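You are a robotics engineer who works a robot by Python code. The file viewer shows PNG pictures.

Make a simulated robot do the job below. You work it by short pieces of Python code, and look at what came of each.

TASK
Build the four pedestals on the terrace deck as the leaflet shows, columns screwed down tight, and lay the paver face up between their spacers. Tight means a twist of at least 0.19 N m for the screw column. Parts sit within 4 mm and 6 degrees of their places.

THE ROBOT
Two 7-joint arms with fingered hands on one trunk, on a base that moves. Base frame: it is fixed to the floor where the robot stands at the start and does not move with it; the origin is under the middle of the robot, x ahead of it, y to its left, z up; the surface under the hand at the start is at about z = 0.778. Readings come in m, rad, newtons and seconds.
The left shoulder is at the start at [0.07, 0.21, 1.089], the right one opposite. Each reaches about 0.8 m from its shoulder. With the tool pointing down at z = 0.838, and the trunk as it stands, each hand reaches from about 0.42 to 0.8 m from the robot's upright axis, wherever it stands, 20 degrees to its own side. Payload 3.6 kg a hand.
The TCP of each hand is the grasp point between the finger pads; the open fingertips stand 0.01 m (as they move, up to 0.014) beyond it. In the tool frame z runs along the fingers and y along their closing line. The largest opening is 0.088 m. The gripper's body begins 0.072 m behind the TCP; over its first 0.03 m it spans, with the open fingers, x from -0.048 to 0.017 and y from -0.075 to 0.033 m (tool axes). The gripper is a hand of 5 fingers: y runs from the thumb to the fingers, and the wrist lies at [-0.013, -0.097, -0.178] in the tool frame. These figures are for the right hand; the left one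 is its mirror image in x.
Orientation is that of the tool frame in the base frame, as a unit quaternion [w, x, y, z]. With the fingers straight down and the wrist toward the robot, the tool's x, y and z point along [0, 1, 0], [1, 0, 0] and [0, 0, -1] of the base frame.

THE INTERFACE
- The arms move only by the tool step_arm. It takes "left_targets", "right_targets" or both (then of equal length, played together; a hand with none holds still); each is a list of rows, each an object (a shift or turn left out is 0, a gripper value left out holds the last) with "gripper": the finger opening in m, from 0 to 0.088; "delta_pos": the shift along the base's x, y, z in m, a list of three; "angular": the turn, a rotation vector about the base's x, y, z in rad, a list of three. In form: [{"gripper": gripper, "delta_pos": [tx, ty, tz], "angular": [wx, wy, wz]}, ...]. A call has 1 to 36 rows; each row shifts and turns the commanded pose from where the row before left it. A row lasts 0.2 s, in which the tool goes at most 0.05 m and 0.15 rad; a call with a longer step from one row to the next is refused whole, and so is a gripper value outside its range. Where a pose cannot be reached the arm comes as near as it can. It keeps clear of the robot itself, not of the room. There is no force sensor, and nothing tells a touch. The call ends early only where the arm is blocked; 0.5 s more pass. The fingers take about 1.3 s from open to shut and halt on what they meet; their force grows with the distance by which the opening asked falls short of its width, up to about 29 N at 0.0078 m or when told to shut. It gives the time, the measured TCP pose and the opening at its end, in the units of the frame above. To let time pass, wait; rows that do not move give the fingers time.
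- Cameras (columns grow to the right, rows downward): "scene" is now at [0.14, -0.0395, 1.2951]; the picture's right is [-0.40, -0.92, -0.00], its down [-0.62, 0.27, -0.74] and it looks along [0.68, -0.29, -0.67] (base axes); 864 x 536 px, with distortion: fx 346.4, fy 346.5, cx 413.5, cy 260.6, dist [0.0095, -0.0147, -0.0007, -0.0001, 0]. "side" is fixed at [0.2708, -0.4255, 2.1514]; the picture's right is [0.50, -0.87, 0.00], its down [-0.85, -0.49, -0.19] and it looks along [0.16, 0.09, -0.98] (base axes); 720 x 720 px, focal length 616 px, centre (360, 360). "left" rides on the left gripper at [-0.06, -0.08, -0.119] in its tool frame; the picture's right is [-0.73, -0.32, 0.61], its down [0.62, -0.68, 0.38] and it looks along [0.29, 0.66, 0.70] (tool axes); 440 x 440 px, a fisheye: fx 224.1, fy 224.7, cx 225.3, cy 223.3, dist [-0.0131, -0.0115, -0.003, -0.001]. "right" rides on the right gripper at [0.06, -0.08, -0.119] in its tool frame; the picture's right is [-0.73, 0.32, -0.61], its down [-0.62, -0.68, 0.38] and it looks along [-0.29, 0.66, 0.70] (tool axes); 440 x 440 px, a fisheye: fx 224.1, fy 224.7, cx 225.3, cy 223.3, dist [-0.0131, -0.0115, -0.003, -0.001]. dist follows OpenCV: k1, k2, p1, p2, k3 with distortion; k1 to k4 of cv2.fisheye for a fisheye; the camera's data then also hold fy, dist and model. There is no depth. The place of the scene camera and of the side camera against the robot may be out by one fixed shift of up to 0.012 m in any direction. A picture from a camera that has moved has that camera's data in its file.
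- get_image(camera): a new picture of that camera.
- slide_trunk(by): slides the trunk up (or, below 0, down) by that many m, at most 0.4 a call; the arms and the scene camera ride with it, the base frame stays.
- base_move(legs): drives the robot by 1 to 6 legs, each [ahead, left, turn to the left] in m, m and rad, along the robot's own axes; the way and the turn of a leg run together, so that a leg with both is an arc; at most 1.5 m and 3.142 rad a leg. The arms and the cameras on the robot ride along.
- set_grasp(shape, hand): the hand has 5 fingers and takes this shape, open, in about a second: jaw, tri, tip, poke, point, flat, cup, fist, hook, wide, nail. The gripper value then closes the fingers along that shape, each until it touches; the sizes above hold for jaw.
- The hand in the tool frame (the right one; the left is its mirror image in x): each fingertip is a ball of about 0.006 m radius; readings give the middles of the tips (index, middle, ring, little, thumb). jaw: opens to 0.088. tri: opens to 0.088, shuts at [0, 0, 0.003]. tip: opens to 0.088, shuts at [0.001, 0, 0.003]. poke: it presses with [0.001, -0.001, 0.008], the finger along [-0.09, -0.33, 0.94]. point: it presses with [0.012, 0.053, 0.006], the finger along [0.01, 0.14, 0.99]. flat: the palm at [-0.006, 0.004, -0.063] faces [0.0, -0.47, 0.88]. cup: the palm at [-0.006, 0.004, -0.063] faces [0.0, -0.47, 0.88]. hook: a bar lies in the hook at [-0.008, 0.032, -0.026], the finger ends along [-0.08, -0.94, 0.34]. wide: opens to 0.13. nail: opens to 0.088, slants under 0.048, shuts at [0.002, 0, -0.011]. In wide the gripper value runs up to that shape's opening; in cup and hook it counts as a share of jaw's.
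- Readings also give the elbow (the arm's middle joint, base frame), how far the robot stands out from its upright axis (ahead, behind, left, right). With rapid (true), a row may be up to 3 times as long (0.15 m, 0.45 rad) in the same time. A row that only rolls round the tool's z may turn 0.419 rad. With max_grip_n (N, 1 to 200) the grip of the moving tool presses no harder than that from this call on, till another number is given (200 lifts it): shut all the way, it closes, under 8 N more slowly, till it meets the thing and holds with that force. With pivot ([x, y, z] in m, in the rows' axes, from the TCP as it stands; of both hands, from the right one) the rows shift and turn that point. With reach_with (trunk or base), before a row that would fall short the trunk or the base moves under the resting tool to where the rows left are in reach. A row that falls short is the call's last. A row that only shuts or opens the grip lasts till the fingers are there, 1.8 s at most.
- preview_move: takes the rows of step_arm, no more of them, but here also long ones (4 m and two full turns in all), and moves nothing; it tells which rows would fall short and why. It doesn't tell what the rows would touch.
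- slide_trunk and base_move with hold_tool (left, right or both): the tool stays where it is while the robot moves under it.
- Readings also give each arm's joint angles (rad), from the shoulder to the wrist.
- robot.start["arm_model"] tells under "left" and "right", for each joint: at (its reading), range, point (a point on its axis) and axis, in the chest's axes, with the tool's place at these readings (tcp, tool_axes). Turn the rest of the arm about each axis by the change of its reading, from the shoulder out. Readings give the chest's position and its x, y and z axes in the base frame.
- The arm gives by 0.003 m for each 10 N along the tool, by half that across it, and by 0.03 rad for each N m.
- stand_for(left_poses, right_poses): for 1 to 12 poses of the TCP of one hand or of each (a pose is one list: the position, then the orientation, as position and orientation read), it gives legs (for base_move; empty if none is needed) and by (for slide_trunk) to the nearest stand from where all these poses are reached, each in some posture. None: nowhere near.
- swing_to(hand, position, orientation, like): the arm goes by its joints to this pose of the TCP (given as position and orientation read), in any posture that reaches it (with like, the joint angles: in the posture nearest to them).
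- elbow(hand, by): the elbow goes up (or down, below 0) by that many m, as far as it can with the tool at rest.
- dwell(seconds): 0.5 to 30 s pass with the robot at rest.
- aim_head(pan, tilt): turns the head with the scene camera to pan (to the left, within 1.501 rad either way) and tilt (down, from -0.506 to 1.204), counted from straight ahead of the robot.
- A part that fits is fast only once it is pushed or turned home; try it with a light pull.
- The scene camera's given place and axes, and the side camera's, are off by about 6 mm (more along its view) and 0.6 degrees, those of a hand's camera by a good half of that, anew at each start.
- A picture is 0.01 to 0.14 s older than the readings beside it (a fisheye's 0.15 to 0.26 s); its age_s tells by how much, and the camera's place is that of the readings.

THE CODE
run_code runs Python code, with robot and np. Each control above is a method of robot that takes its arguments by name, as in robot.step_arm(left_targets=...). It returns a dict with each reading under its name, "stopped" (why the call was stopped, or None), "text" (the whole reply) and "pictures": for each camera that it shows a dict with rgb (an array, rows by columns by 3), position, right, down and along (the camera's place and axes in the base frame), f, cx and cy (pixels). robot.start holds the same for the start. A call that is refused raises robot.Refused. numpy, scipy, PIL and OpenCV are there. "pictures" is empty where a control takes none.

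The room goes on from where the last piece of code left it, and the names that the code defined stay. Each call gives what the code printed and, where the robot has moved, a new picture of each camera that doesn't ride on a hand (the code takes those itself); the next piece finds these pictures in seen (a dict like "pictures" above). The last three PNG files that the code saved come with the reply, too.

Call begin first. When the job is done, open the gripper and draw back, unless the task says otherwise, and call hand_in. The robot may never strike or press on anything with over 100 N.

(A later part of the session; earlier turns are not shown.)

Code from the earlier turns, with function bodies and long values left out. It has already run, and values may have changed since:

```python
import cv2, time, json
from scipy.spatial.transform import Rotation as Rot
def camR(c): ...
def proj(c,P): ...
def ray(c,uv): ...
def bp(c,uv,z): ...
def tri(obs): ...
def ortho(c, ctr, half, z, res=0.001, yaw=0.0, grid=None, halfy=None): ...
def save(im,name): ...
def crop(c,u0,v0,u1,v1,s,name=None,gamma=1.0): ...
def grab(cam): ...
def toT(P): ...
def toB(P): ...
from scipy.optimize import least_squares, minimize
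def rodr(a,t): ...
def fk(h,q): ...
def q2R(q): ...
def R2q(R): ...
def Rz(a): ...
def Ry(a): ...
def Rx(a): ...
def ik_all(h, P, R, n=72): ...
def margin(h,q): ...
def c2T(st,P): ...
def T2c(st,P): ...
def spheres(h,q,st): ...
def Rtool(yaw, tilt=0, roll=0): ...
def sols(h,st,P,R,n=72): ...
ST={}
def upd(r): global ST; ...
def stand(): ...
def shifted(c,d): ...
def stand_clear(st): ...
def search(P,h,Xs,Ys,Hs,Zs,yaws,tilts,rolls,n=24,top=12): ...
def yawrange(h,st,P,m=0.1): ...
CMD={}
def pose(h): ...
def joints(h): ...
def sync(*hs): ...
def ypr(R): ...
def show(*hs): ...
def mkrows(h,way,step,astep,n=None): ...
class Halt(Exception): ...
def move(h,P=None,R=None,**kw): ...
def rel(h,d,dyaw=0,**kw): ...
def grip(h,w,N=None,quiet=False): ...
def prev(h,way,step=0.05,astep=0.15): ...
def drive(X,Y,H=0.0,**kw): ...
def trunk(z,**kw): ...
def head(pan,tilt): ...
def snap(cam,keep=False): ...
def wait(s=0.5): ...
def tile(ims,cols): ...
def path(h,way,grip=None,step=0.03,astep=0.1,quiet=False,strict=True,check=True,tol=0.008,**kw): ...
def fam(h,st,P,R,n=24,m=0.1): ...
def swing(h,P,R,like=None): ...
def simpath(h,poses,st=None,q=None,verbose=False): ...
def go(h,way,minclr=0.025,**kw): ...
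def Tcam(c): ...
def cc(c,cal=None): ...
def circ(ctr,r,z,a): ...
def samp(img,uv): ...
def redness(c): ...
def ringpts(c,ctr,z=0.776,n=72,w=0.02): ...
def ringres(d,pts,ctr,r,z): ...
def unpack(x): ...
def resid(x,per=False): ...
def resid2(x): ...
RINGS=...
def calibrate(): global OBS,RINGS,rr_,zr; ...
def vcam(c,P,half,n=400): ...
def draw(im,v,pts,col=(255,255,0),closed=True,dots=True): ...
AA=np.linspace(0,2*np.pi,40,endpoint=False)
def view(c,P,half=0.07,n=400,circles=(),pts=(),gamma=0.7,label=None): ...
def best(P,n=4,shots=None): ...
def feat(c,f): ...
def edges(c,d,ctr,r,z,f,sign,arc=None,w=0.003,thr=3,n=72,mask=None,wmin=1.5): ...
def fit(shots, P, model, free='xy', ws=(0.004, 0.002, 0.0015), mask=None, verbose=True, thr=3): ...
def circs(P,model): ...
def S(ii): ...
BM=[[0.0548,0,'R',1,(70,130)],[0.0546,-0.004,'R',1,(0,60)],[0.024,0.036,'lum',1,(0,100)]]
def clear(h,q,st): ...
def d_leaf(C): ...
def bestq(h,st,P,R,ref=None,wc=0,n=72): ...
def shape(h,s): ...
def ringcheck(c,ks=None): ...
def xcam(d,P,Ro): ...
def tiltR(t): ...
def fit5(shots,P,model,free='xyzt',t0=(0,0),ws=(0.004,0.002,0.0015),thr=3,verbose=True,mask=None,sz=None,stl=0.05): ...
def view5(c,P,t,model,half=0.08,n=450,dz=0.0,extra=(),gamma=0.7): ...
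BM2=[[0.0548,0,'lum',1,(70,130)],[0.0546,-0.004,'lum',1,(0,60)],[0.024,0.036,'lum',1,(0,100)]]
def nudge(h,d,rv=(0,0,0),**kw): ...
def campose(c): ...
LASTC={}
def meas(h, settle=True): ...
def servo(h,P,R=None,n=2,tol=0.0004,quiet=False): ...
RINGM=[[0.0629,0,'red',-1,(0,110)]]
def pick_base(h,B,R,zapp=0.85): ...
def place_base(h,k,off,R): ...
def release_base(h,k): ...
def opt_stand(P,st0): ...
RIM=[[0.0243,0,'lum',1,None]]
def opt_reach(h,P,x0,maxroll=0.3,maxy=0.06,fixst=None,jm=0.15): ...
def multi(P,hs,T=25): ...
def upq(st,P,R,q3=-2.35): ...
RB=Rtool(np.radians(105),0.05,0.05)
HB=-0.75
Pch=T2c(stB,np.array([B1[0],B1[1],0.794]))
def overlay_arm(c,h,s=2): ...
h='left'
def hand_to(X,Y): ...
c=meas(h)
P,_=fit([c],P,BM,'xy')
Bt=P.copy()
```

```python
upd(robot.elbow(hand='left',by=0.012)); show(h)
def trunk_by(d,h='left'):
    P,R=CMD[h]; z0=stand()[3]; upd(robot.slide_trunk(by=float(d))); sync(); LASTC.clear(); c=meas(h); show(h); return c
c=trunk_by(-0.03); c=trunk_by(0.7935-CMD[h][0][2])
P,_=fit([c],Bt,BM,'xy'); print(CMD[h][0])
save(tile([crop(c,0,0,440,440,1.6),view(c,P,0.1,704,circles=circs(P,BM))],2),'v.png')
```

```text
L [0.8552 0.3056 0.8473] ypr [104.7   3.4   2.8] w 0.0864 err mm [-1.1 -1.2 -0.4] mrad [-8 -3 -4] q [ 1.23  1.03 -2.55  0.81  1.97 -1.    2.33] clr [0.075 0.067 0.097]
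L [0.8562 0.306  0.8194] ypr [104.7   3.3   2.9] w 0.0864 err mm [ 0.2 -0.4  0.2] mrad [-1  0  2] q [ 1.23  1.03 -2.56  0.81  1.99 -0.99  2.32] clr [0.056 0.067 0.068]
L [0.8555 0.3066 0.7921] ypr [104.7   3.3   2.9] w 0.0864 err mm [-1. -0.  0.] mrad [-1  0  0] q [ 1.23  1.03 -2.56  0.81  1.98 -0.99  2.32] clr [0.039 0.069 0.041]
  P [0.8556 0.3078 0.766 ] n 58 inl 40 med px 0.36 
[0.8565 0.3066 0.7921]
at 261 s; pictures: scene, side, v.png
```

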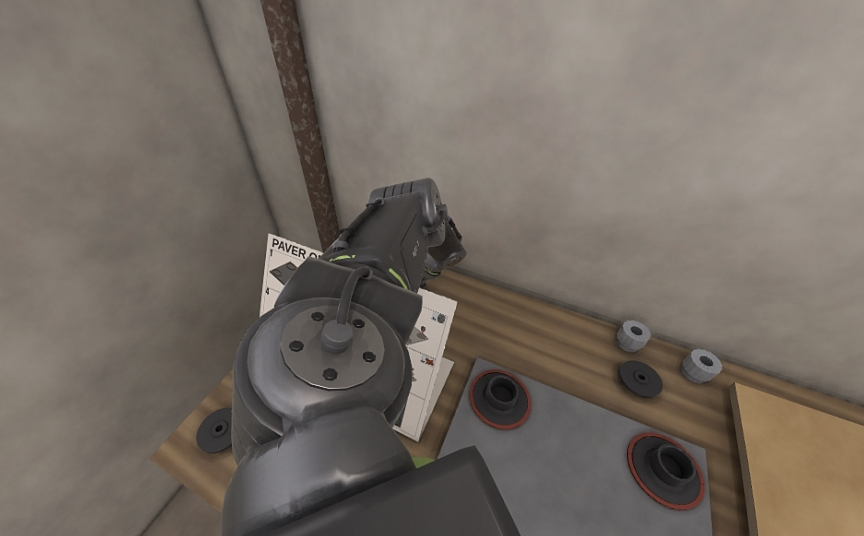

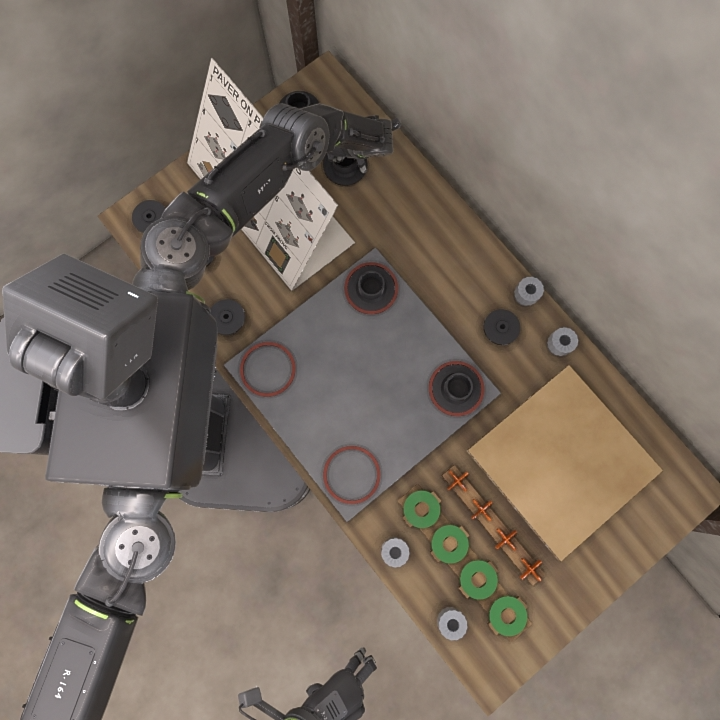

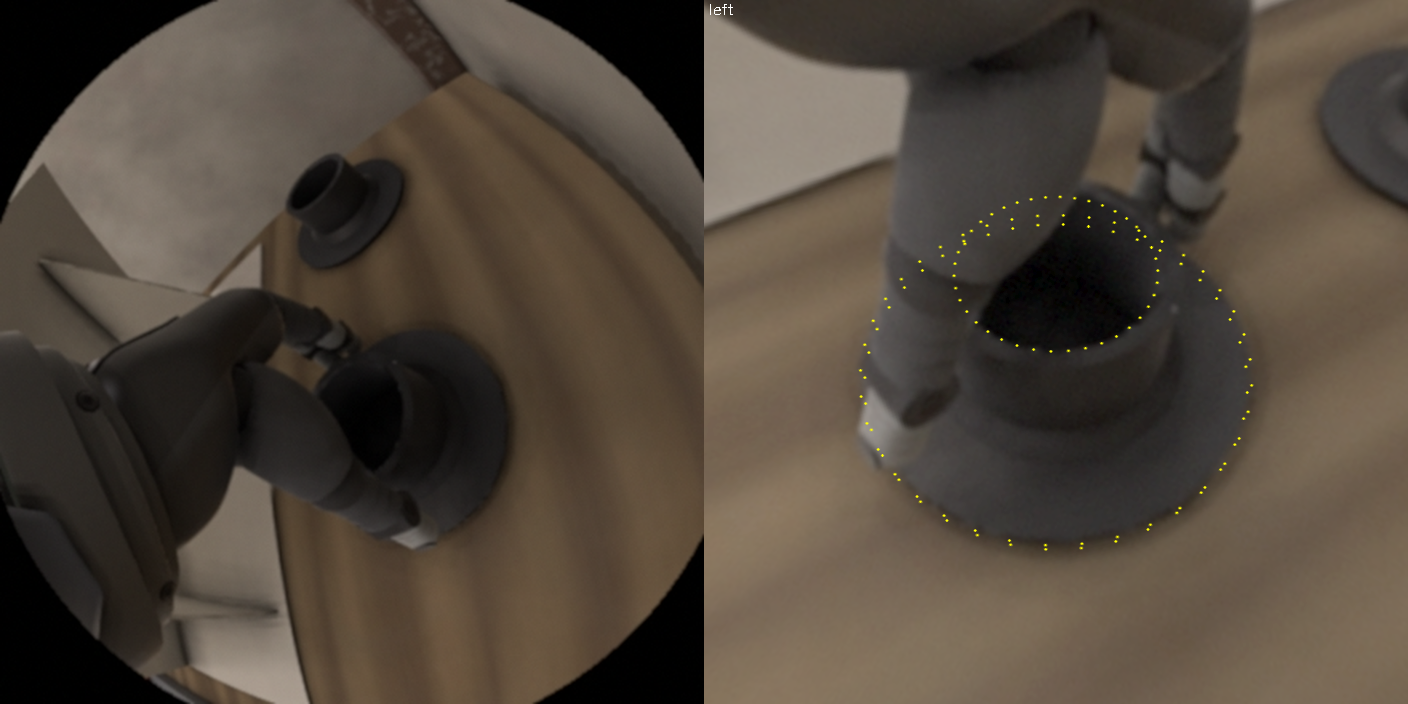

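```python
grip(h,0.0,12); wait(); c0=snap(h); print(ST['left_fingertips'])
c=trunk_by(0.02); c=trunk_by(0.085); Pc,Rc=campose(c); Rg=campose(c0)[1]; offL=Rg.T@(np.array([P[0],P[1],0.766])-campose(c0)[0]); print(offL)
BMB=[[0.0548,0,'blue',-1,(70,130)],[0.0546,-0.004,'blue',-1,(0,60)],[0.0243,0.0353,'lum',1,(0,100)]]
P2,t=fit5([c],Pc+Rc@offL,BMB,sz=0.001); print(Rc.T@(P2-Pc)); P3,t3=fit5([c],Pc+Rc@offL,BM,sz=0.001); print(Rc.T@(P3-Pc))
save(tile([view5(c,P2,t,BM,n=600),view5(c,P3,t3,BM,n=600)],2),'v.png')
```

```text
L [0.8555 0.3067 0.7919] ypr [104.7   3.3   2.9] w 0.0515 err mm [-1.   0.1 -0.2] mrad [-1  0  0] q [ 1.23  1.03 -2.56  0.81  1.98 -0.99  2.33] clr [0.04  0.069 0.041]
[[-0.0077, 0.0311, 0.0033], [0.0071, 0.032, 0.0031], [0.0214, -0.006, -0.0521], [0.0301, -0.0059, -0.0574], [0.0004, -0.033, 0.0017]]
L [0.8561 0.3066 0.8116] ypr [104.6   3.1   2.8] w 0.0514 err mm [-0.1  0.4  0. ] mrad [ 0 -1 -2] q [ 1.24  1.04 -2.56  0.83  1.97 -1.    2.33] clr [0.052 0.068 0.061]
L [0.8561 0.3057 0.8979] ypr [104.6   3.1   2.8] w 0.0514 err mm [-0.3  0.3 -0. ] mrad [ 0 -1 -2] q [ 1.24  1.03 -2.57  0.82  1.98 -0.99  2.33] clr [0.082 0.068 0.146]
[-0.0003  0.0029  0.0259]
  P [0.8538 0.3035 0.871 ] tilt deg [0.  0.5] n 73 inl 67 med 0.19
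[0.0018 0.0005 0.0271]
  P [0.8537 0.3035 0.8709] tilt deg [0.3 1.2] n 72 inl 62 med 0.2
[0.0018 0.0006 0.0273]
at 267 s; pictures: scene, side, v.png
```

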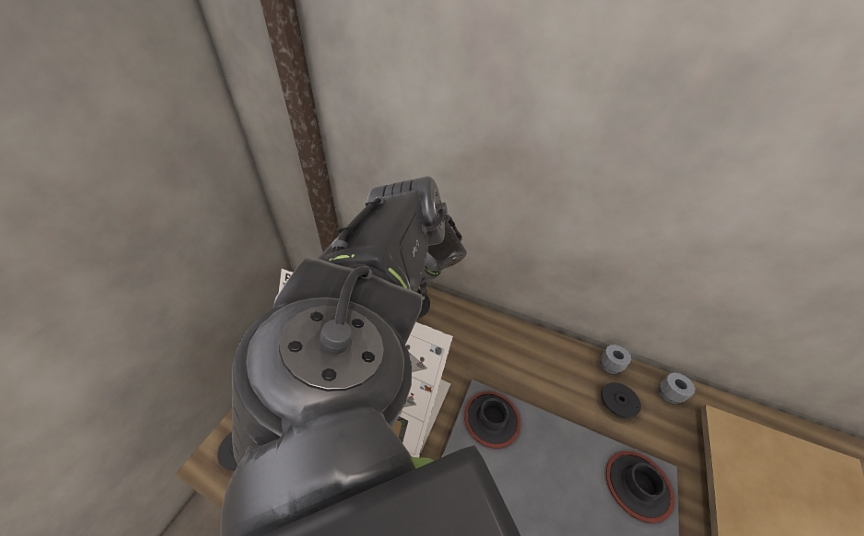

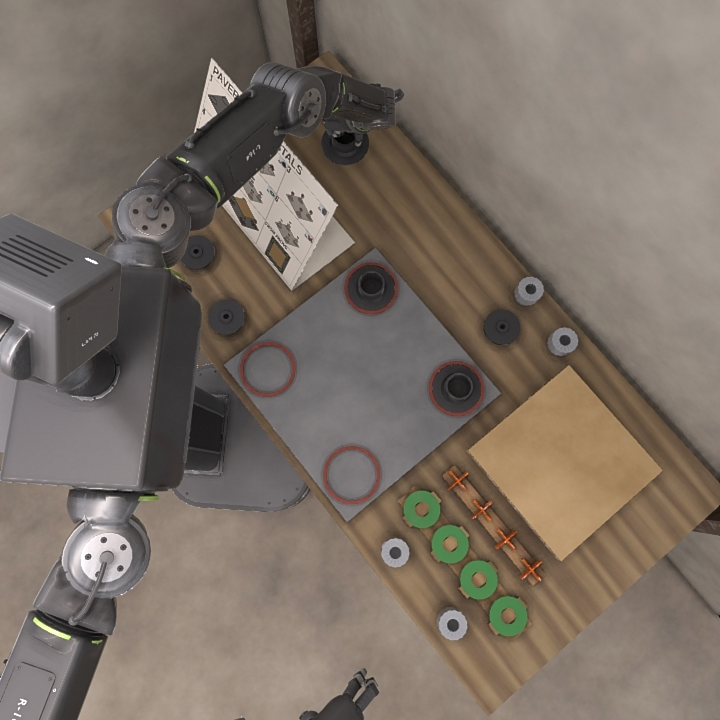

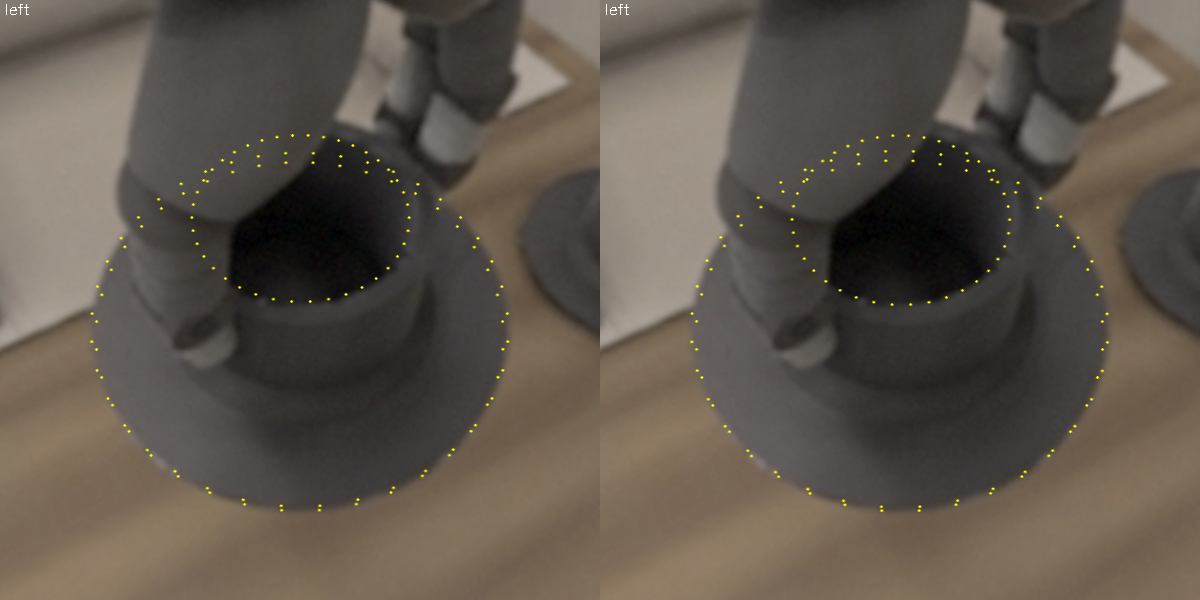

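```python
offL=Rc.T@(P2-Pc); RhL=Rc.copy()
hand_to(0.856,0.1); hand_to(0.856,-0.08); hand_to(0.55,-0.12)
k='NR'; T=np.array([*RINGS[k],0.7925]); Pt=T-RhL@offL; hand_to(Pt[0],Pt[1]); head(0.9,0.8)
c=trunk_by(-0.05); Pc,Rc=campose(c); P2,t=fit5([c],Pc+Rc@offL,BM2[2:],'xy'); print(Rc.T@(P2-Pc),offL)
c2=snap('scene'); print(ringcheck(c2),ringcheck(c))
save(tile([crop(c,0,0,440,440,1.5),view5(c,Pc+Rc@offL,(0,0),BM,n=660,half=0.1,extra=[(*RINGS[k],0.7822,0.063)])],2),'v.png')
```

```text
stand [ 0.1979 -0.1793 -0.7438  1.3772] odo [0.1174, -0.2404, -1.113]
L [0.8528 0.1026 0.8985] ypr [104.6   3.1   2.8] w 0.0514 err mm [0. 0. 0.] mrad [0 0 0] q [ 1.24  1.03 -2.57  0.82  1.98 -0.99  2.33] clr [0.08  0.07  0.146]
stand [ 0.1988 -0.3617 -0.7405  1.3775] odo [0.054, -0.4095, -1.111]
L [ 0.8538 -0.0784  0.897 ] ypr [104.9   3.3   2.9] w 0.0514 err mm [0. 0. 0.] mrad [0 0 0] q [ 1.24  1.03 -2.57  0.82  1.98 -0.99  2.33] clr [0.177 0.07  0.146]
stand [-0.0984 -0.4027 -0.7418  1.3781] odo [-0.2458, -0.3377, -1.114]
L [ 0.5534 -0.1199  0.8967] ypr [104.9   3.3   2.9] w 0.0514 err mm [0. 0. 0.] mrad [0 0 0] q [ 1.24  1.04 -2.57  0.82  1.98 -0.99  2.33] clr [0.207 0.367 0.147]
stand [-0.2603 -0.5715 -0.7389  1.3781] odo [-0.4492, -0.441, -1.105]
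L [ 0.3926 -0.286   0.8991] ypr [105.    3.1   2.8] w 0.0513 err mm [0. 0. 0.] mrad [0 0 0] q [ 1.24  1.04 -2.57  0.82  1.98 -0.99  2.33] clr [0.422 0.529 0.147]
L [ 0.3926 -0.2857  0.847 ] ypr [105.1   3.1   2.8] w 0.0514 err mm [-1.6  0.4 -0. ] mrad [3 0 1] q [ 1.23  1.03 -2.56  0.81  1.98 -0.99  2.33] clr [0.41  0.53  0.096]
  P [ 0.3938 -0.2876  0.8201] tilt deg [0. 0.] n 22 inl 16 med 0.4
[0.0001 0.0005 0.027 ] [0.0018 0.0005 0.0271]
{} {}
at 279 s; pictures: scene, side, v.png
```

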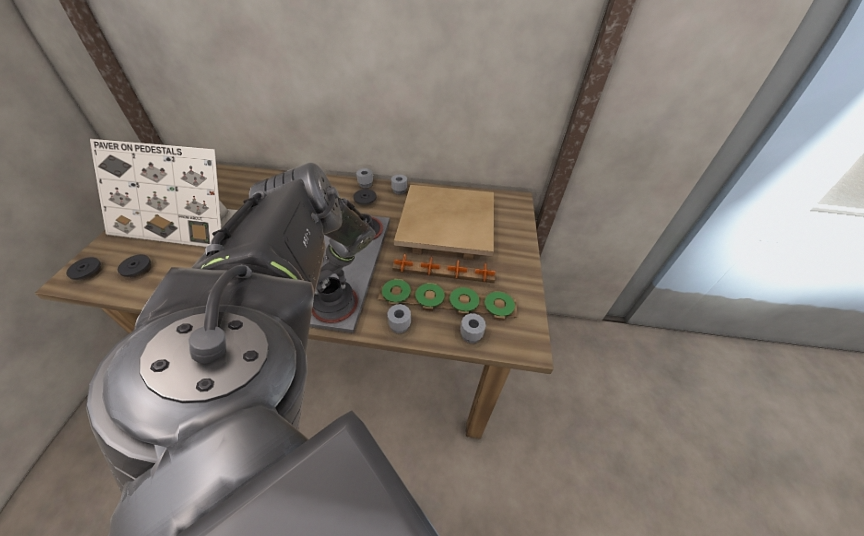

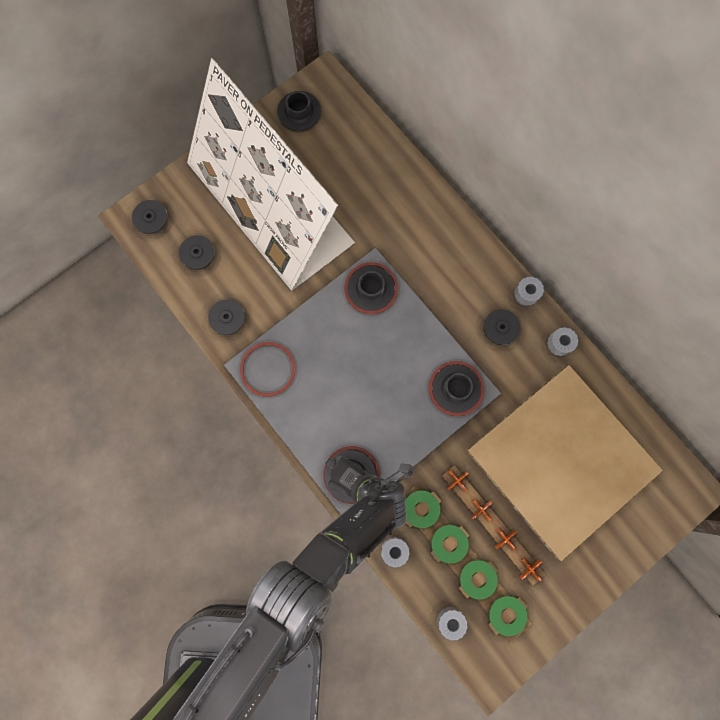

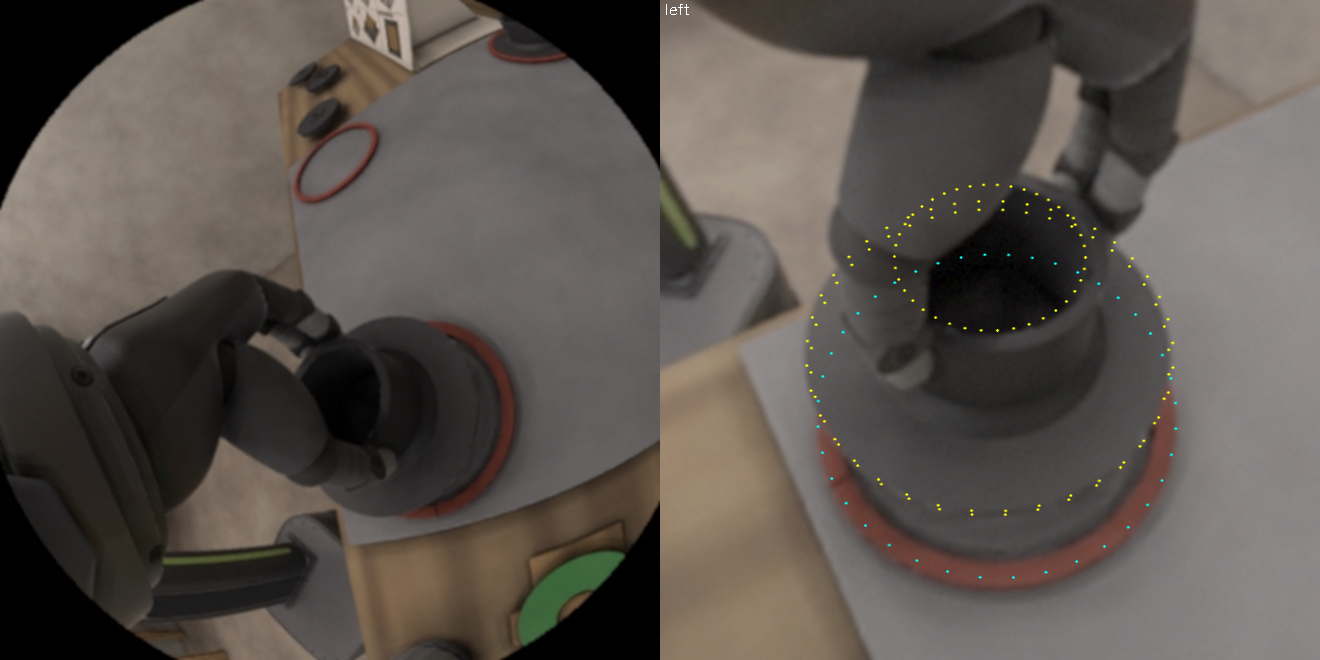

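```python
def movecam(d,x,about=None):
    e=dict(d); Q=Rot.from_rotvec(x[3:]).as_matrix(); a=d['position'] if about is None else about
    e['position']=a+Q@(d['position']-a)+x[:3]; e['right'],e['down'],e['along']=(Q@camR(d)).T; return e
def pnp(c,feats,about=None,ws=(0.006,0.003,0.002),sp=0.004,sr=0.01,thr=3):
    d0=cc(c); x=np.zeros(6)
    for w in ws:
        d=movecam(d0,x,about); E=[(f,edges(c,d,f[0],f[1],f[2],f[3],f[4],f[5],w,thr=thr,wmin=w*700)) for f in feats]; E=[e for e in E if len(e[1])>4]
        def res(x):
            d=movecam(d0,x,about); r=np.concatenate([ringres(d,e,np.array(f[0]),f[1],f[2]) for f,e in E])/0.4
            return np.concatenate([r/(1+r*r)**0.375*0.5,x[:3]/sp,x[3:]/sr])
        o=least_squares(res,x,x_scale=1e-3); x=o.x
    print('pnp mm/mrad',np.round(x*1000,1),'sd',np.round(np.sqrt(np.diag(np.linalg.inv(o.jac.T@o.jac)))*1000,1),[len(e) for f,e in E]); return x
F=[(RINGS['NR'],0.0629,0.7822,'red',-1,(0,80)),(RINGS['NR'],0.0556,0.7822,'red',1,(0,50)),(RINGS['NL'],0.0629,0.7822,'red',-1,None),(RINGS['NL'],0.0556,0.7822,'red',1,None),(RINGS['FL'],0.0629,0.7822,'red',-1,(0,90)),((0.4656,-0.4401),0.0397,0.7765,'green',-1,None)]
x=pnp(c,F,about=Pc)
c3=snap('side'); G0=Pc+Rc@offL
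P,_=fit([c3],G0,[[0.0548,0,'lum',1,None]],'xy',ws=(0.005,0.003)); print(G0)
save(tile([view5(cx,G0,(0,0),BM,n=600,half=0.1,extra=[(*RINGS[k],0.7822,0.063)]) for cx in (c2,c3)],2),'v.png')
```

```text
pnp mm/mrad [ -3.1   1.9  -0.1  -0.3 -11.   -2. ] sd [0.2 0.2 0.6 2.  2.3 1.1] [32, 20, 72, 61, 20, 23]
  P [ 0.394  -0.2862  0.8201] n 28 inl 22 med px 0.13 
[ 0.3921 -0.2881  0.8201]
at 279 s; pictures: v.png
```

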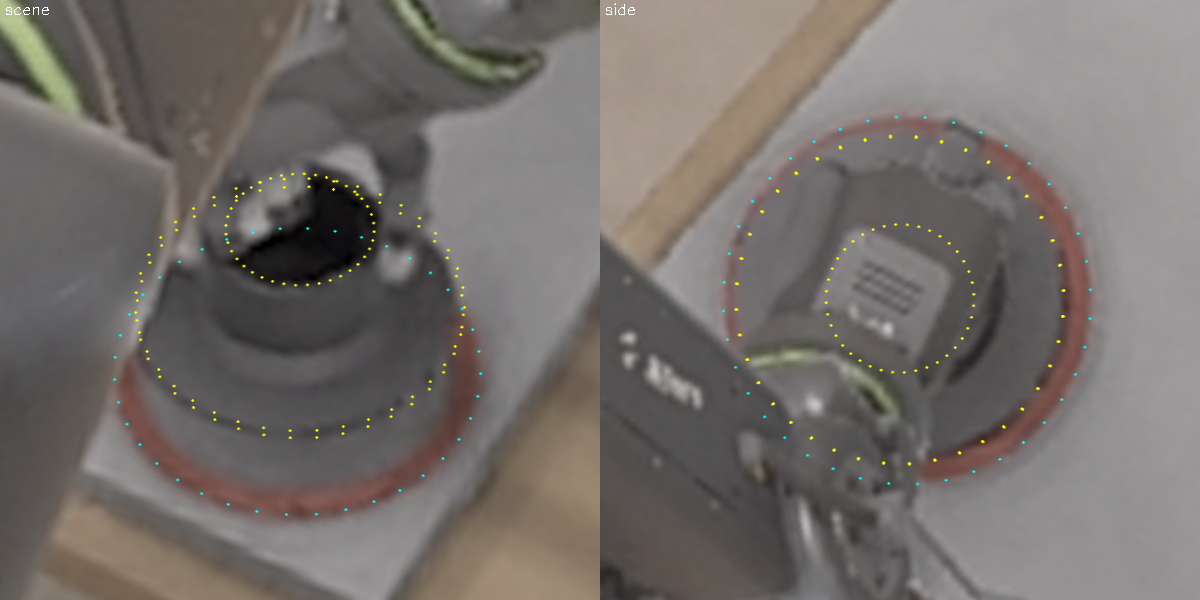

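```python
def place_base(h,k,off,guess=(0,0),heights=(0.014,0.007,0.007)):
    g=np.array([*(RINGS[k]+guess),0.7822])
    for i,hh in enumerate(heights):
        c=meas(h); Pc,Rc=campose(c); held=Pc+Rc@off
        g,_=fit([c],g,RINGM,'xy',ws=(0.004,0.002,0.0015)); e=g-held; print('ring - held',np.round(e*1000,1))
        d=np.array([e[0],e[1],0.7835+hh-held[2]])
        if np.linalg.norm(d)>0.0006: rel(h,d,step=0.008,quiet=True); held=held+d
    rel(h,(0,0,0.7835-held[2]-0.001),step=0.003); wait(); c1=snap(h); c2=snap('side'); Pc,Rc=campose(c1); print('held z',(Pc+Rc@off)[2])
    T0=np.array([*RINGS[k],0.7835]); save(tile([view5(c1,Pc+Rc@off,(0,0),BM,n=600),view5(c2,T0,(0,0),BM,n=600)],2),'v.png')
place_base(h,'NR',offL,(0.003,-0.002))
```

```text
P [ 0.396  -0.2882  0.7822] n 35 inl 35 med px 0.15 
ring - held [  3.8  -0.  -37.9]
  P [ 0.3957 -0.2877  0.7822] n 42 inl 42 med px 0.26 
ring - held [  0.   -0.  -14.3]
  P [ 0.3959 -0.2879  0.7822] n 44 inl 39 med px 0.25 
ring - held [ 0.4  0.2 -9.1]
L [ 0.3963 -0.2849  0.8117] ypr [105.1   3.1   2.9] w 0.0516 err mm [-1.9  1.   2.2] mrad [0 1 0] q [ 0.92  0.92 -2.26  0.48  2.   -1.04  2.2 ] clr [0.401 0.527 0.059]
held z 0.7831924924675986
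at 285 s; pictures: scene, side, v.png
```

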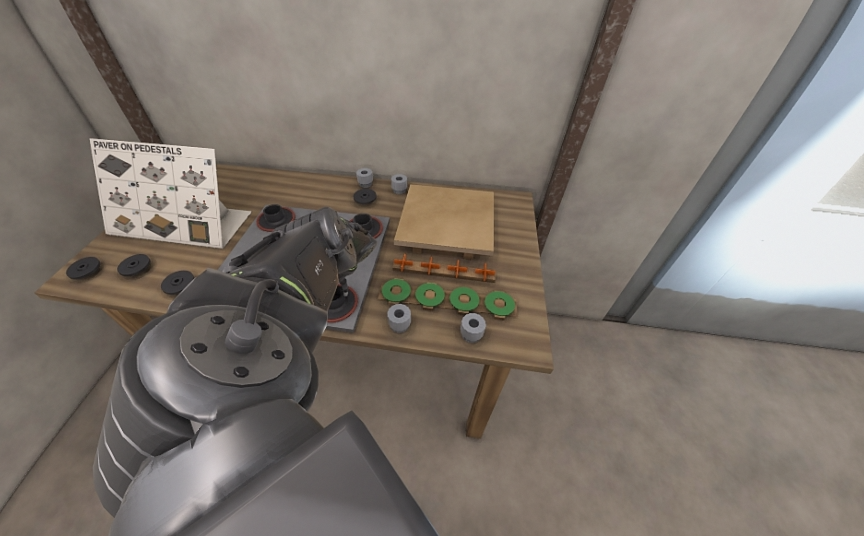

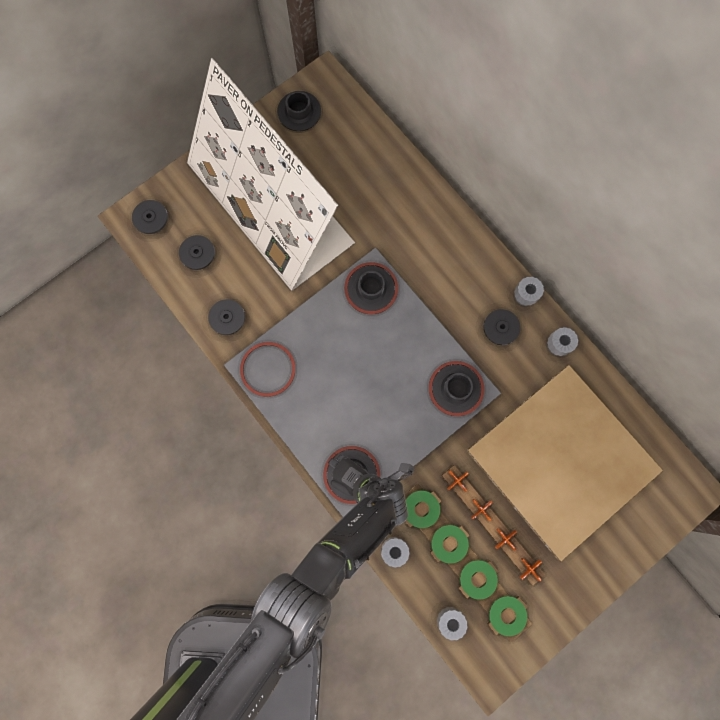

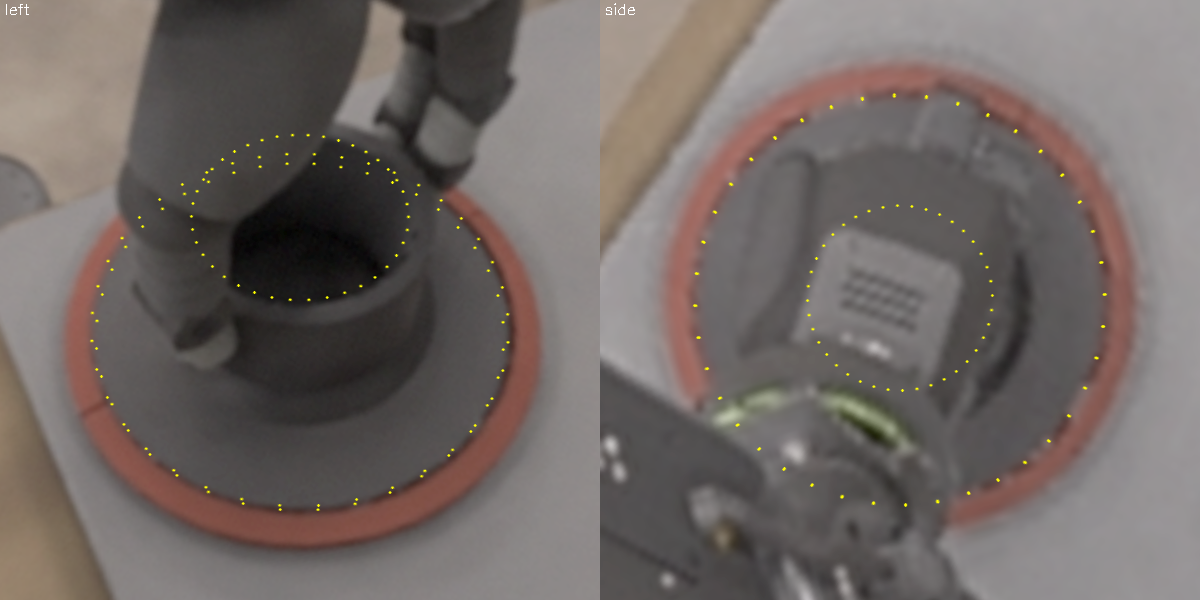

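```python
grip(h,0.086,12); rel(h,(0,0,0.04),step=0.012)
trunk(1.385); c=meas(h); c3=snap('side'); show(h)
P,_=fit([c3],(*RINGS['NR'],0.8188),RIM,'xy',ws=(0.002,0.0015)); print((P[:2]-RINGS['NR'])*1000)
print('chest-rel',T2c(stand(),CMD[h][0]),Pch)
hand_to(0.56,-0.1); hand_to(0.855,-0.08)
```

```text
L [ 0.3964 -0.2846  0.8112] ypr [105.1   3.3   2.9] w 0.086 err mm [-1.8  1.2  1.7] mrad [-2  1  0] q [ 0.92  0.91 -2.26  0.47  2.   -1.04  2.19] clr [0.399 0.527 0.059]
L [ 0.3968 -0.285   0.8492] ypr [105.    3.3   2.8] w 0.086 err mm [-1.5  0.8 -0.3] mrad [-1 -1 -2] q [ 1.09  1.1  -2.2   0.79  1.74 -1.1   2.34] clr [0.407 0.527 0.097]
stand [-0.2611 -0.5718 -0.7388  1.3868]
L [ 0.3973 -0.2856  0.9074] ypr [105.    3.1   2.9] w 0.086 err mm [-0.7  0.2  0.7] mrad [0 2 0] q [ 1.07  1.1  -2.15  0.78  1.72 -1.11  2.34] clr [0.423 0.526 0.156]
  P [ 0.3945 -0.2833  0.8188] n 15 inl 12 med px 0.23 
[0.796  2.9143]
chest-rel [ 0.2946  0.6553 -0.4801] [ 0.2876  0.6493 -0.481 ]
stand [-0.1001 -0.387  -0.7407  1.3864] odo [-0.2337, -0.3253, -1.109]
L [ 0.5595 -0.1032  0.907 ] ypr [104.9   3.3   2.8] w 0.086 err mm [0. 0. 0.] mrad [0 0 0] q [ 1.07  1.1  -2.15  0.78  1.72 -1.11  2.34] clr [0.193 0.365 0.156]
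stand [ 0.2042 -0.3611 -0.747   1.3866] odo [0.0582, -0.412, -1.116]
L [ 0.8641 -0.0825  0.9079] ypr [104.5   3.3   2.7] w 0.086 err mm [0. 0. 0.] mrad [0 0 0] q [ 1.07  1.1  -2.15  0.78  1.72 -1.11  2.34] clr [0.186 0.059 0.156]
at 295 s; pictures: scene, side
```

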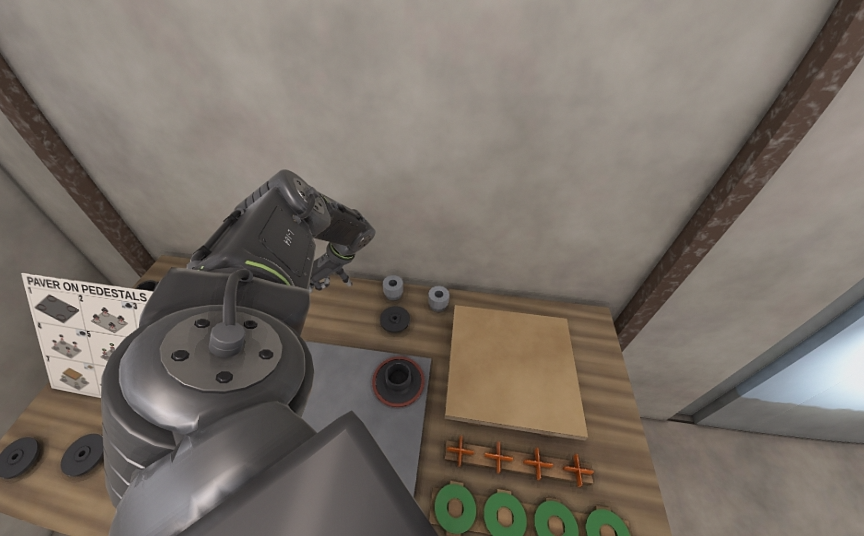

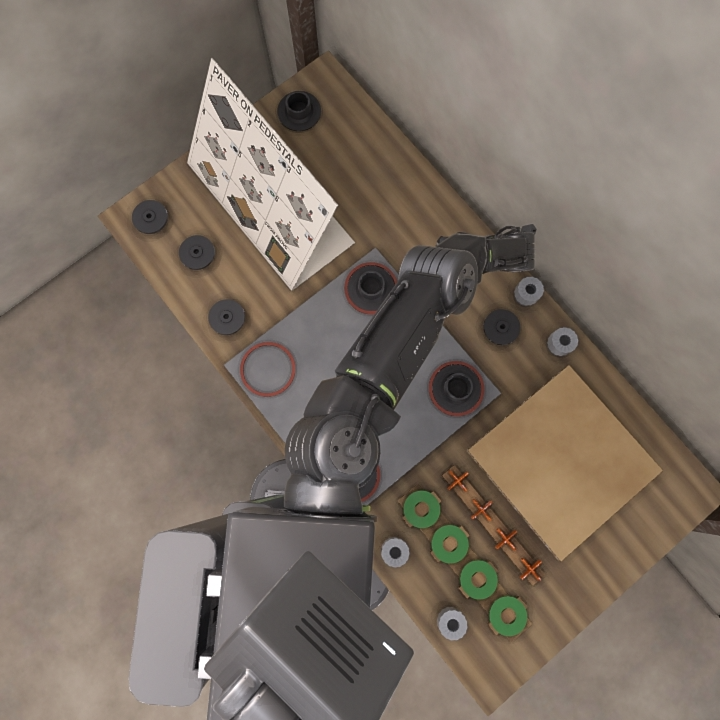

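```python
upd(robot.elbow(hand='left',by=0.015))
hand_to(0.857,0.15); hand_to(0.857,0.40); hand_to(0.857,0.491); print(stand_clear(stand()))
c=trunk_by(-0.055); P,_=fit([c],(0.857,0.492,0.766),BMB,'xy',ws=(0.005,0.003,0.002)); Bt=P.copy()
save(view(c,P,0.1,700,circles=circs(P,BM)),'v.png')
```

```text
stand [ 0.2001 -0.1275 -0.7503  1.3869] odo [0.1385, -0.1851, -1.121]
L [0.8608 0.1508 0.9064] ypr [104.4   3.2   2.8] w 0.086 err mm [0. 0. 0.] mrad [0 0 0] q [ 1.1   1.09 -2.22  0.78  1.76 -1.09  2.34] clr [0.09  0.062 0.156]
stand [ 0.1976  0.1272 -0.7473  1.3867] odo [0.2334, 0.0498, -1.117]
L [0.858  0.4068 0.9068] ypr [104.5   3.3   2.8] w 0.086 err mm [0. 0. 0.] mrad [0 0 0] q [ 1.1   1.09 -2.22  0.78  1.76 -1.09  2.34] clr [0.087 0.065 0.156]
stand [ 0.1967  0.2113 -0.7474  1.3867] odo [0.2589, 0.1256, -1.119]
L [0.8575 0.4901 0.9064] ypr [104.5   3.1   2.8] w 0.0859 err mm [0. 0. 0.] mrad [0 0 0] q [ 1.1   1.09 -2.22  0.78  1.76 -1.09  2.34] clr [0.086 0.066 0.156]
0.04267621567970398
L [0.8578 0.4902 0.8524] ypr [104.5   3.1   2.8] w 0.0859 err mm [-1.1  0.2  0.3] mrad [ 0 -1 -2] q [ 1.09  1.08 -2.22  0.77  1.76 -1.09  2.33] clr [0.074 0.066 0.102]
  P [0.8567 0.495  0.766 ] n 77 inl 63 med px 0.25
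at 305 s; pictures: scene, side, v.png
```

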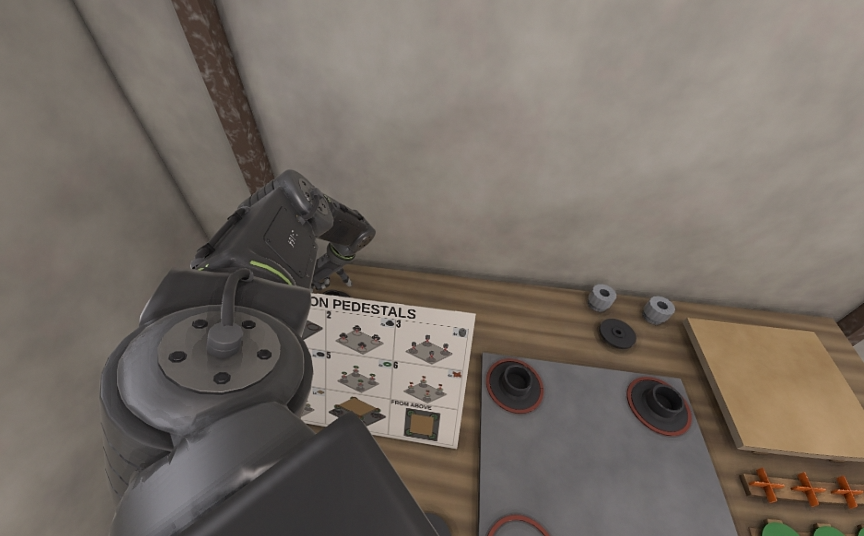

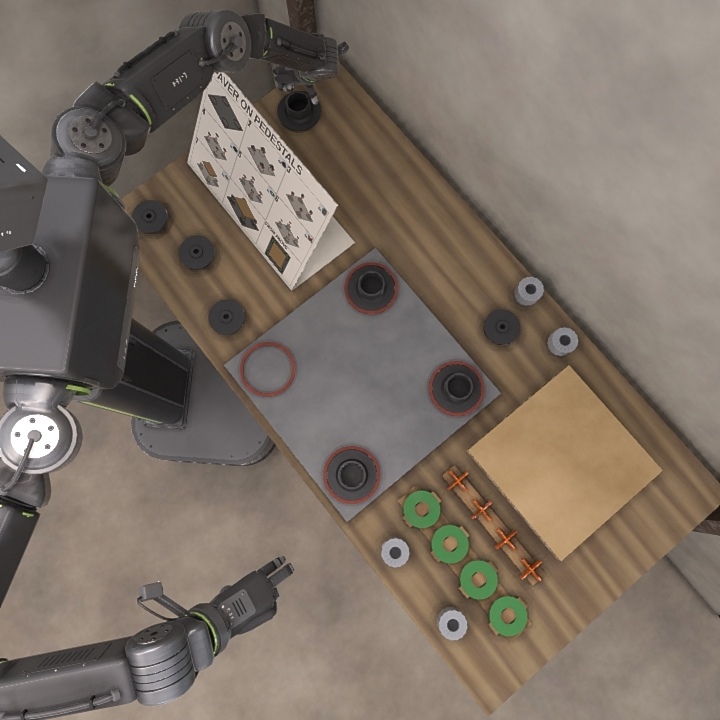

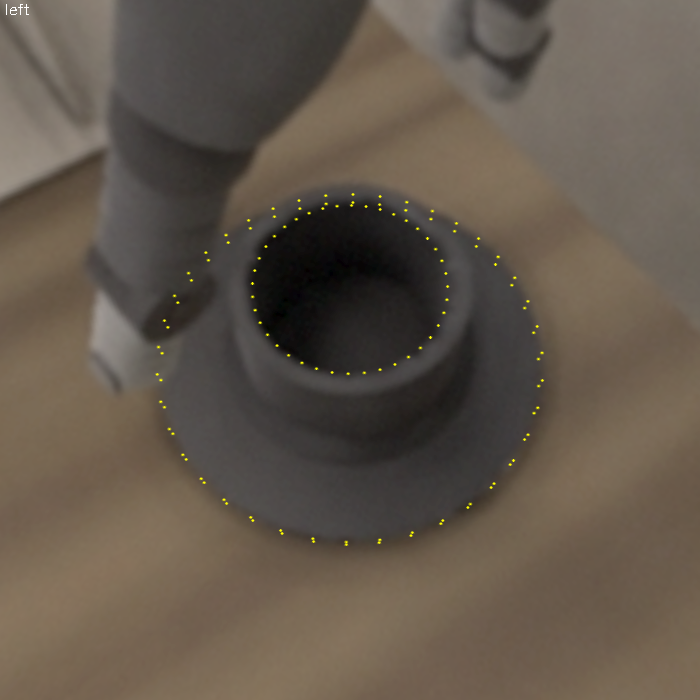

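```python
move(h,(Bt[0]+0.0005,Bt[1],CMD[h][0][2])); upd(robot.elbow(hand='left',by=0.008)); show(h)
st=stand(); print('clearance at the bottom',clear(h,joints(h),(*st[:3],st[3]-0.059)))
assert clear(h,joints(h),(*st[:3],st[3]-0.059))[0]>0.028
c=trunk_by(-0.03); c=trunk_by(0.7935-CMD[h][0][2])
P,_=fit([c],Bt,BMB,'xy'); print(CMD[h][0]); assert np.linalg.norm((P-CMD[h][0])[:2])<0.004
grip(h,0.0,12); wait(); c0=snap(h)
c=trunk_by(0.02); c=trunk_by(0.085); Pc,Rc=campose(c)
P2,t=fit5([c],Pc+Rc@offL,BMB,sz=0.001); offL=Rc.T@(P2-Pc); RhL=Rc.copy(); print(offL)
save(tile([view5(c,P2,t,BM,n=600)],1),'v.png')
```

```text
L [0.8552 0.4949 0.8516] ypr [104.6   3.1   2.8] w 0.0859 err mm [-2.  -0.1 -0.5] mrad [ 0 -1  0] q [ 1.09  1.1  -2.22  0.79  1.76 -1.08  2.34] clr [0.073 0.069 0.101]
L [0.8554 0.4951 0.852 ] ypr [104.5   3.2   2.9] w 0.0859 err mm [-1.8  0.2 -0.1] mrad [ 0  0 -2] q [ 1.14  1.09 -2.32  0.8   1.82 -1.06  2.33] clr [0.075 0.068 0.1  ]
clearance at the bottom [0.0339 0.0683 0.0414]
L [0.8557 0.4946 0.822 ] ypr [104.5   3.2   2.9] w 0.0859 err mm [-0.5  0.4  0.3] mrad [ 0  1 -1] q [ 1.14  1.08 -2.33  0.79  1.82 -1.06  2.33] clr [0.052 0.069 0.07 ]
L [0.8553 0.4935 0.7931] ypr [104.5   3.1   2.8] w 0.0859 err mm [-1.2 -0.9 -1.1] mrad [ 0 -2 -1] q [ 1.14  1.09 -2.33  0.8   1.82 -1.06  2.33] clr [0.035 0.069 0.043]
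  P [0.8561 0.495  0.766 ] n 71 inl 56 med px 0.33 
[0.8565 0.4944 0.7942]
L [0.8553 0.4936 0.7931] ypr [104.5   3.    2.8] w 0.0577 err mm [-1.2 -0.8 -1.1] mrad [ 2 -1 -1] q [ 1.14  1.09 -2.33  0.79  1.82 -1.06  2.33] clr [0.035 0.068 0.043]
L [0.8559 0.4945 0.8138] ypr [104.5   3.2   2.9] w 0.0591 err mm [-0.6  0.3  0.2] mrad [ 3  1 -1] q [ 1.16  1.09 -2.33  0.81  1.81 -1.06  2.34] clr [0.048 0.068 0.064]
L [0.8558 0.4938 0.8977] ypr [104.5   3.2   2.9] w 0.0591 err mm [-0.4 -0.1 -0.3] mrad [1 1 0] q [ 1.14  1.09 -2.32  0.8   1.82 -1.06  2.33] clr [0.081 0.069 0.147]
  P [0.8564 0.4943 0.8701] tilt deg [-0.2  0.1] n 69 inl 56 med 0.23
[-0.0014  0.0019  0.0281]
at 316 s; pictures: scene, side, v.png
```

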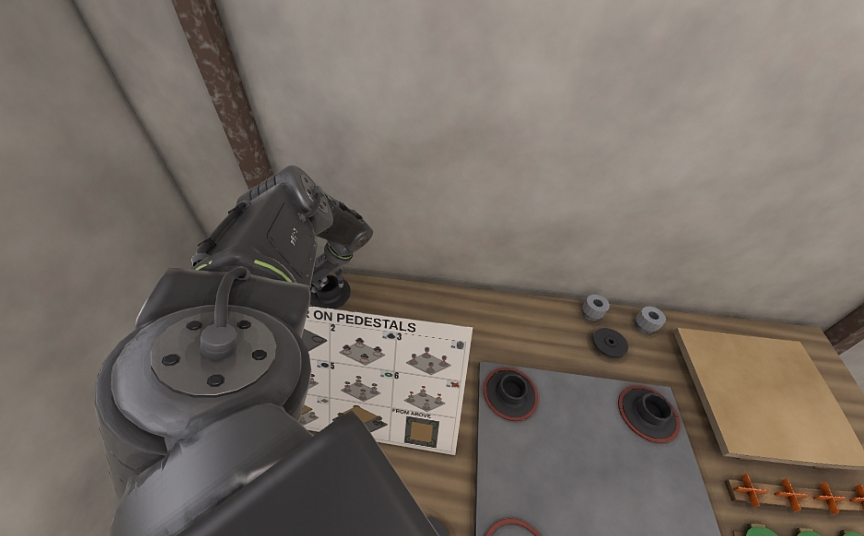

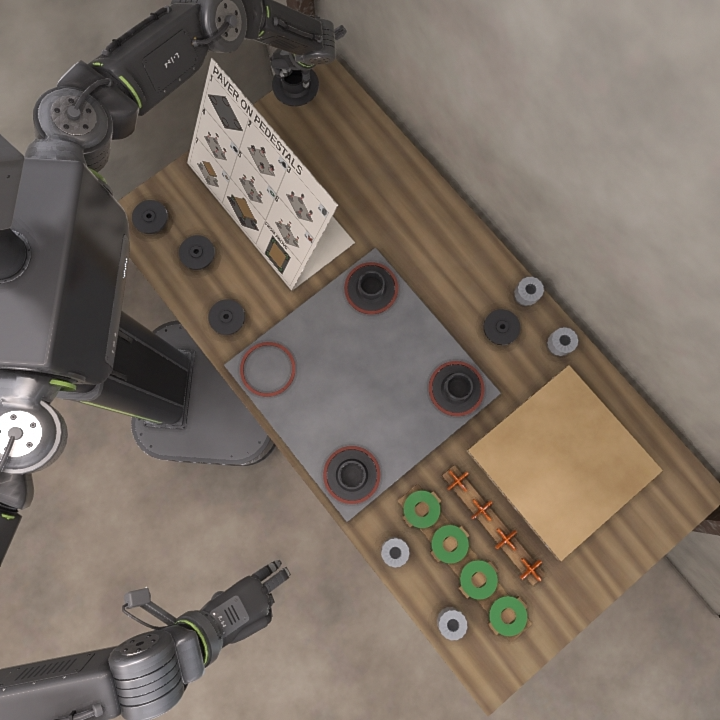

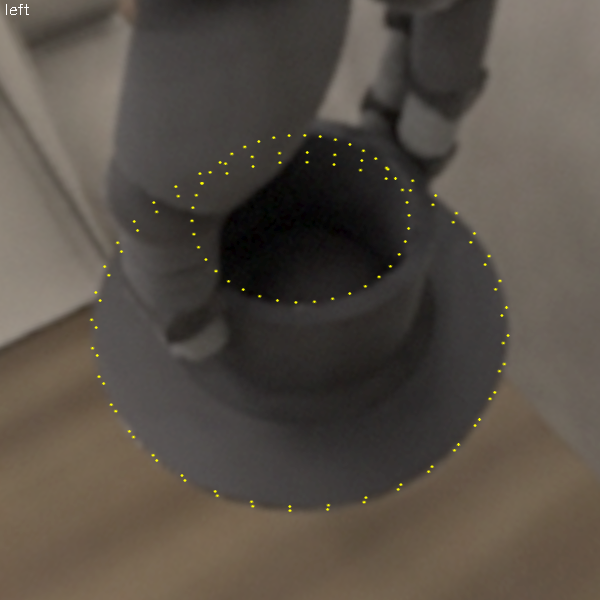

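```python
print(ST['left_fingertips'])
hand_to(0.856,0.3); hand_to(0.856,-0.08); hand_to(0.45,-0.08)
k='NL'; T=np.array([RINGS[k][0]+0.003,RINGS[k][1]-0.002,0.7925]); Pt=T-RhL@offL; hand_to(Pt[0],Pt[1])
c=trunk_by(-0.065); Pc,Rc=campose(c)
save(view5(c,Pc+Rc@offL,(0,0),BM,n=660,half=0.1,extra=[(*RINGS[k],0.7822,0.063)]),'v2.png')
place_base(h,'NL',offL,(0.003,-0.002))
```

```text
[[-0.0064, 0.0346, 0.0046], [0.0082, 0.0329, 0.0029], [0.0209, -0.0038, -0.0551], [0.031, -0.0047, -0.0587], [-0.0002, -0.0321, 0.0027]]
stand [ 0.1952  0.0166 -0.7474  1.3792] odo [0.1859, -0.0554, -1.114]
L [0.8545 0.3012 0.8979] ypr [104.5   3.3   2.9] w 0.059 err mm [0. 0. 0.] mrad [0 0 0] q [ 1.14  1.09 -2.32  0.8   1.82 -1.06  2.33] clr [0.08  0.07  0.148]
stand [ 0.1897 -0.3629 -0.7411  1.3787] odo [0.0464, -0.4076, -1.117]
L [ 0.8487 -0.0732  0.8993] ypr [104.9   3.3   2.8] w 0.059 err mm [0. 0. 0.] mrad [0 0 0] q [ 1.14  1.09 -2.32  0.8   1.82 -1.06  2.33] clr [0.17  0.077 0.148]
stand [-0.2131 -0.3674 -0.7546  1.3789] odo [-0.3333, -0.2629, -1.125]
L [ 0.4472 -0.0874  0.8983] ypr [104.1   3.3   3. ] w 0.059 err mm [0. 0. 0.] mrad [0 0 0] q [ 1.14  1.09 -2.32  0.8   1.82 -1.06  2.33] clr [0.237 0.476 0.148]
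stand [-0.2661 -0.2641 -0.7544  1.3769] odo [-0.3419, -0.1468, -1.12]
L [0.3966 0.0169 0.8974] ypr [104.1   3.3   3. ] w 0.058 err mm [0. 0. 0.] mrad [0 0 0] q [ 1.14  1.09 -2.32  0.8   1.82 -1.06  2.33] clr [0.222 0.53  0.146]
L [0.3952 0.0163 0.8323] ypr [104.1   3.2   3. ] w 0.0581 err mm [-1.9  0.2 -1.5] mrad [ 0  3 -2] q [ 1.13  1.08 -2.31  0.79  1.82 -1.06  2.33] clr [0.191 0.528 0.083]
  P [0.3958 0.0174 0.7822] n 35 inl 33 med px 0.14 
ring - held [ -2.2   1.1 -24. ]
  P [0.3946 0.0179 0.7822] n 43 inl 42 med px 0.24 
ring - held [  0.3  -0.  -13.9]
  P [0.3957 0.0179 0.7822] n 44 inl 44 med px 0.23 
ring - held [ 0.1 -0.2 -7.9]
L [0.3941 0.0172 0.8126] ypr [104.1   3.2   3. ] w 0.0572 err mm [-0.9 -0.4  1.5] mrad [ 0  4 -2] q [ 0.98  1.04 -2.14  0.67  1.79 -1.07  2.29] clr [0.182 0.53  0.06 ]
held z 0.7838795819479739
at 333 s; pictures: scene, side, v2.png, v.png
```

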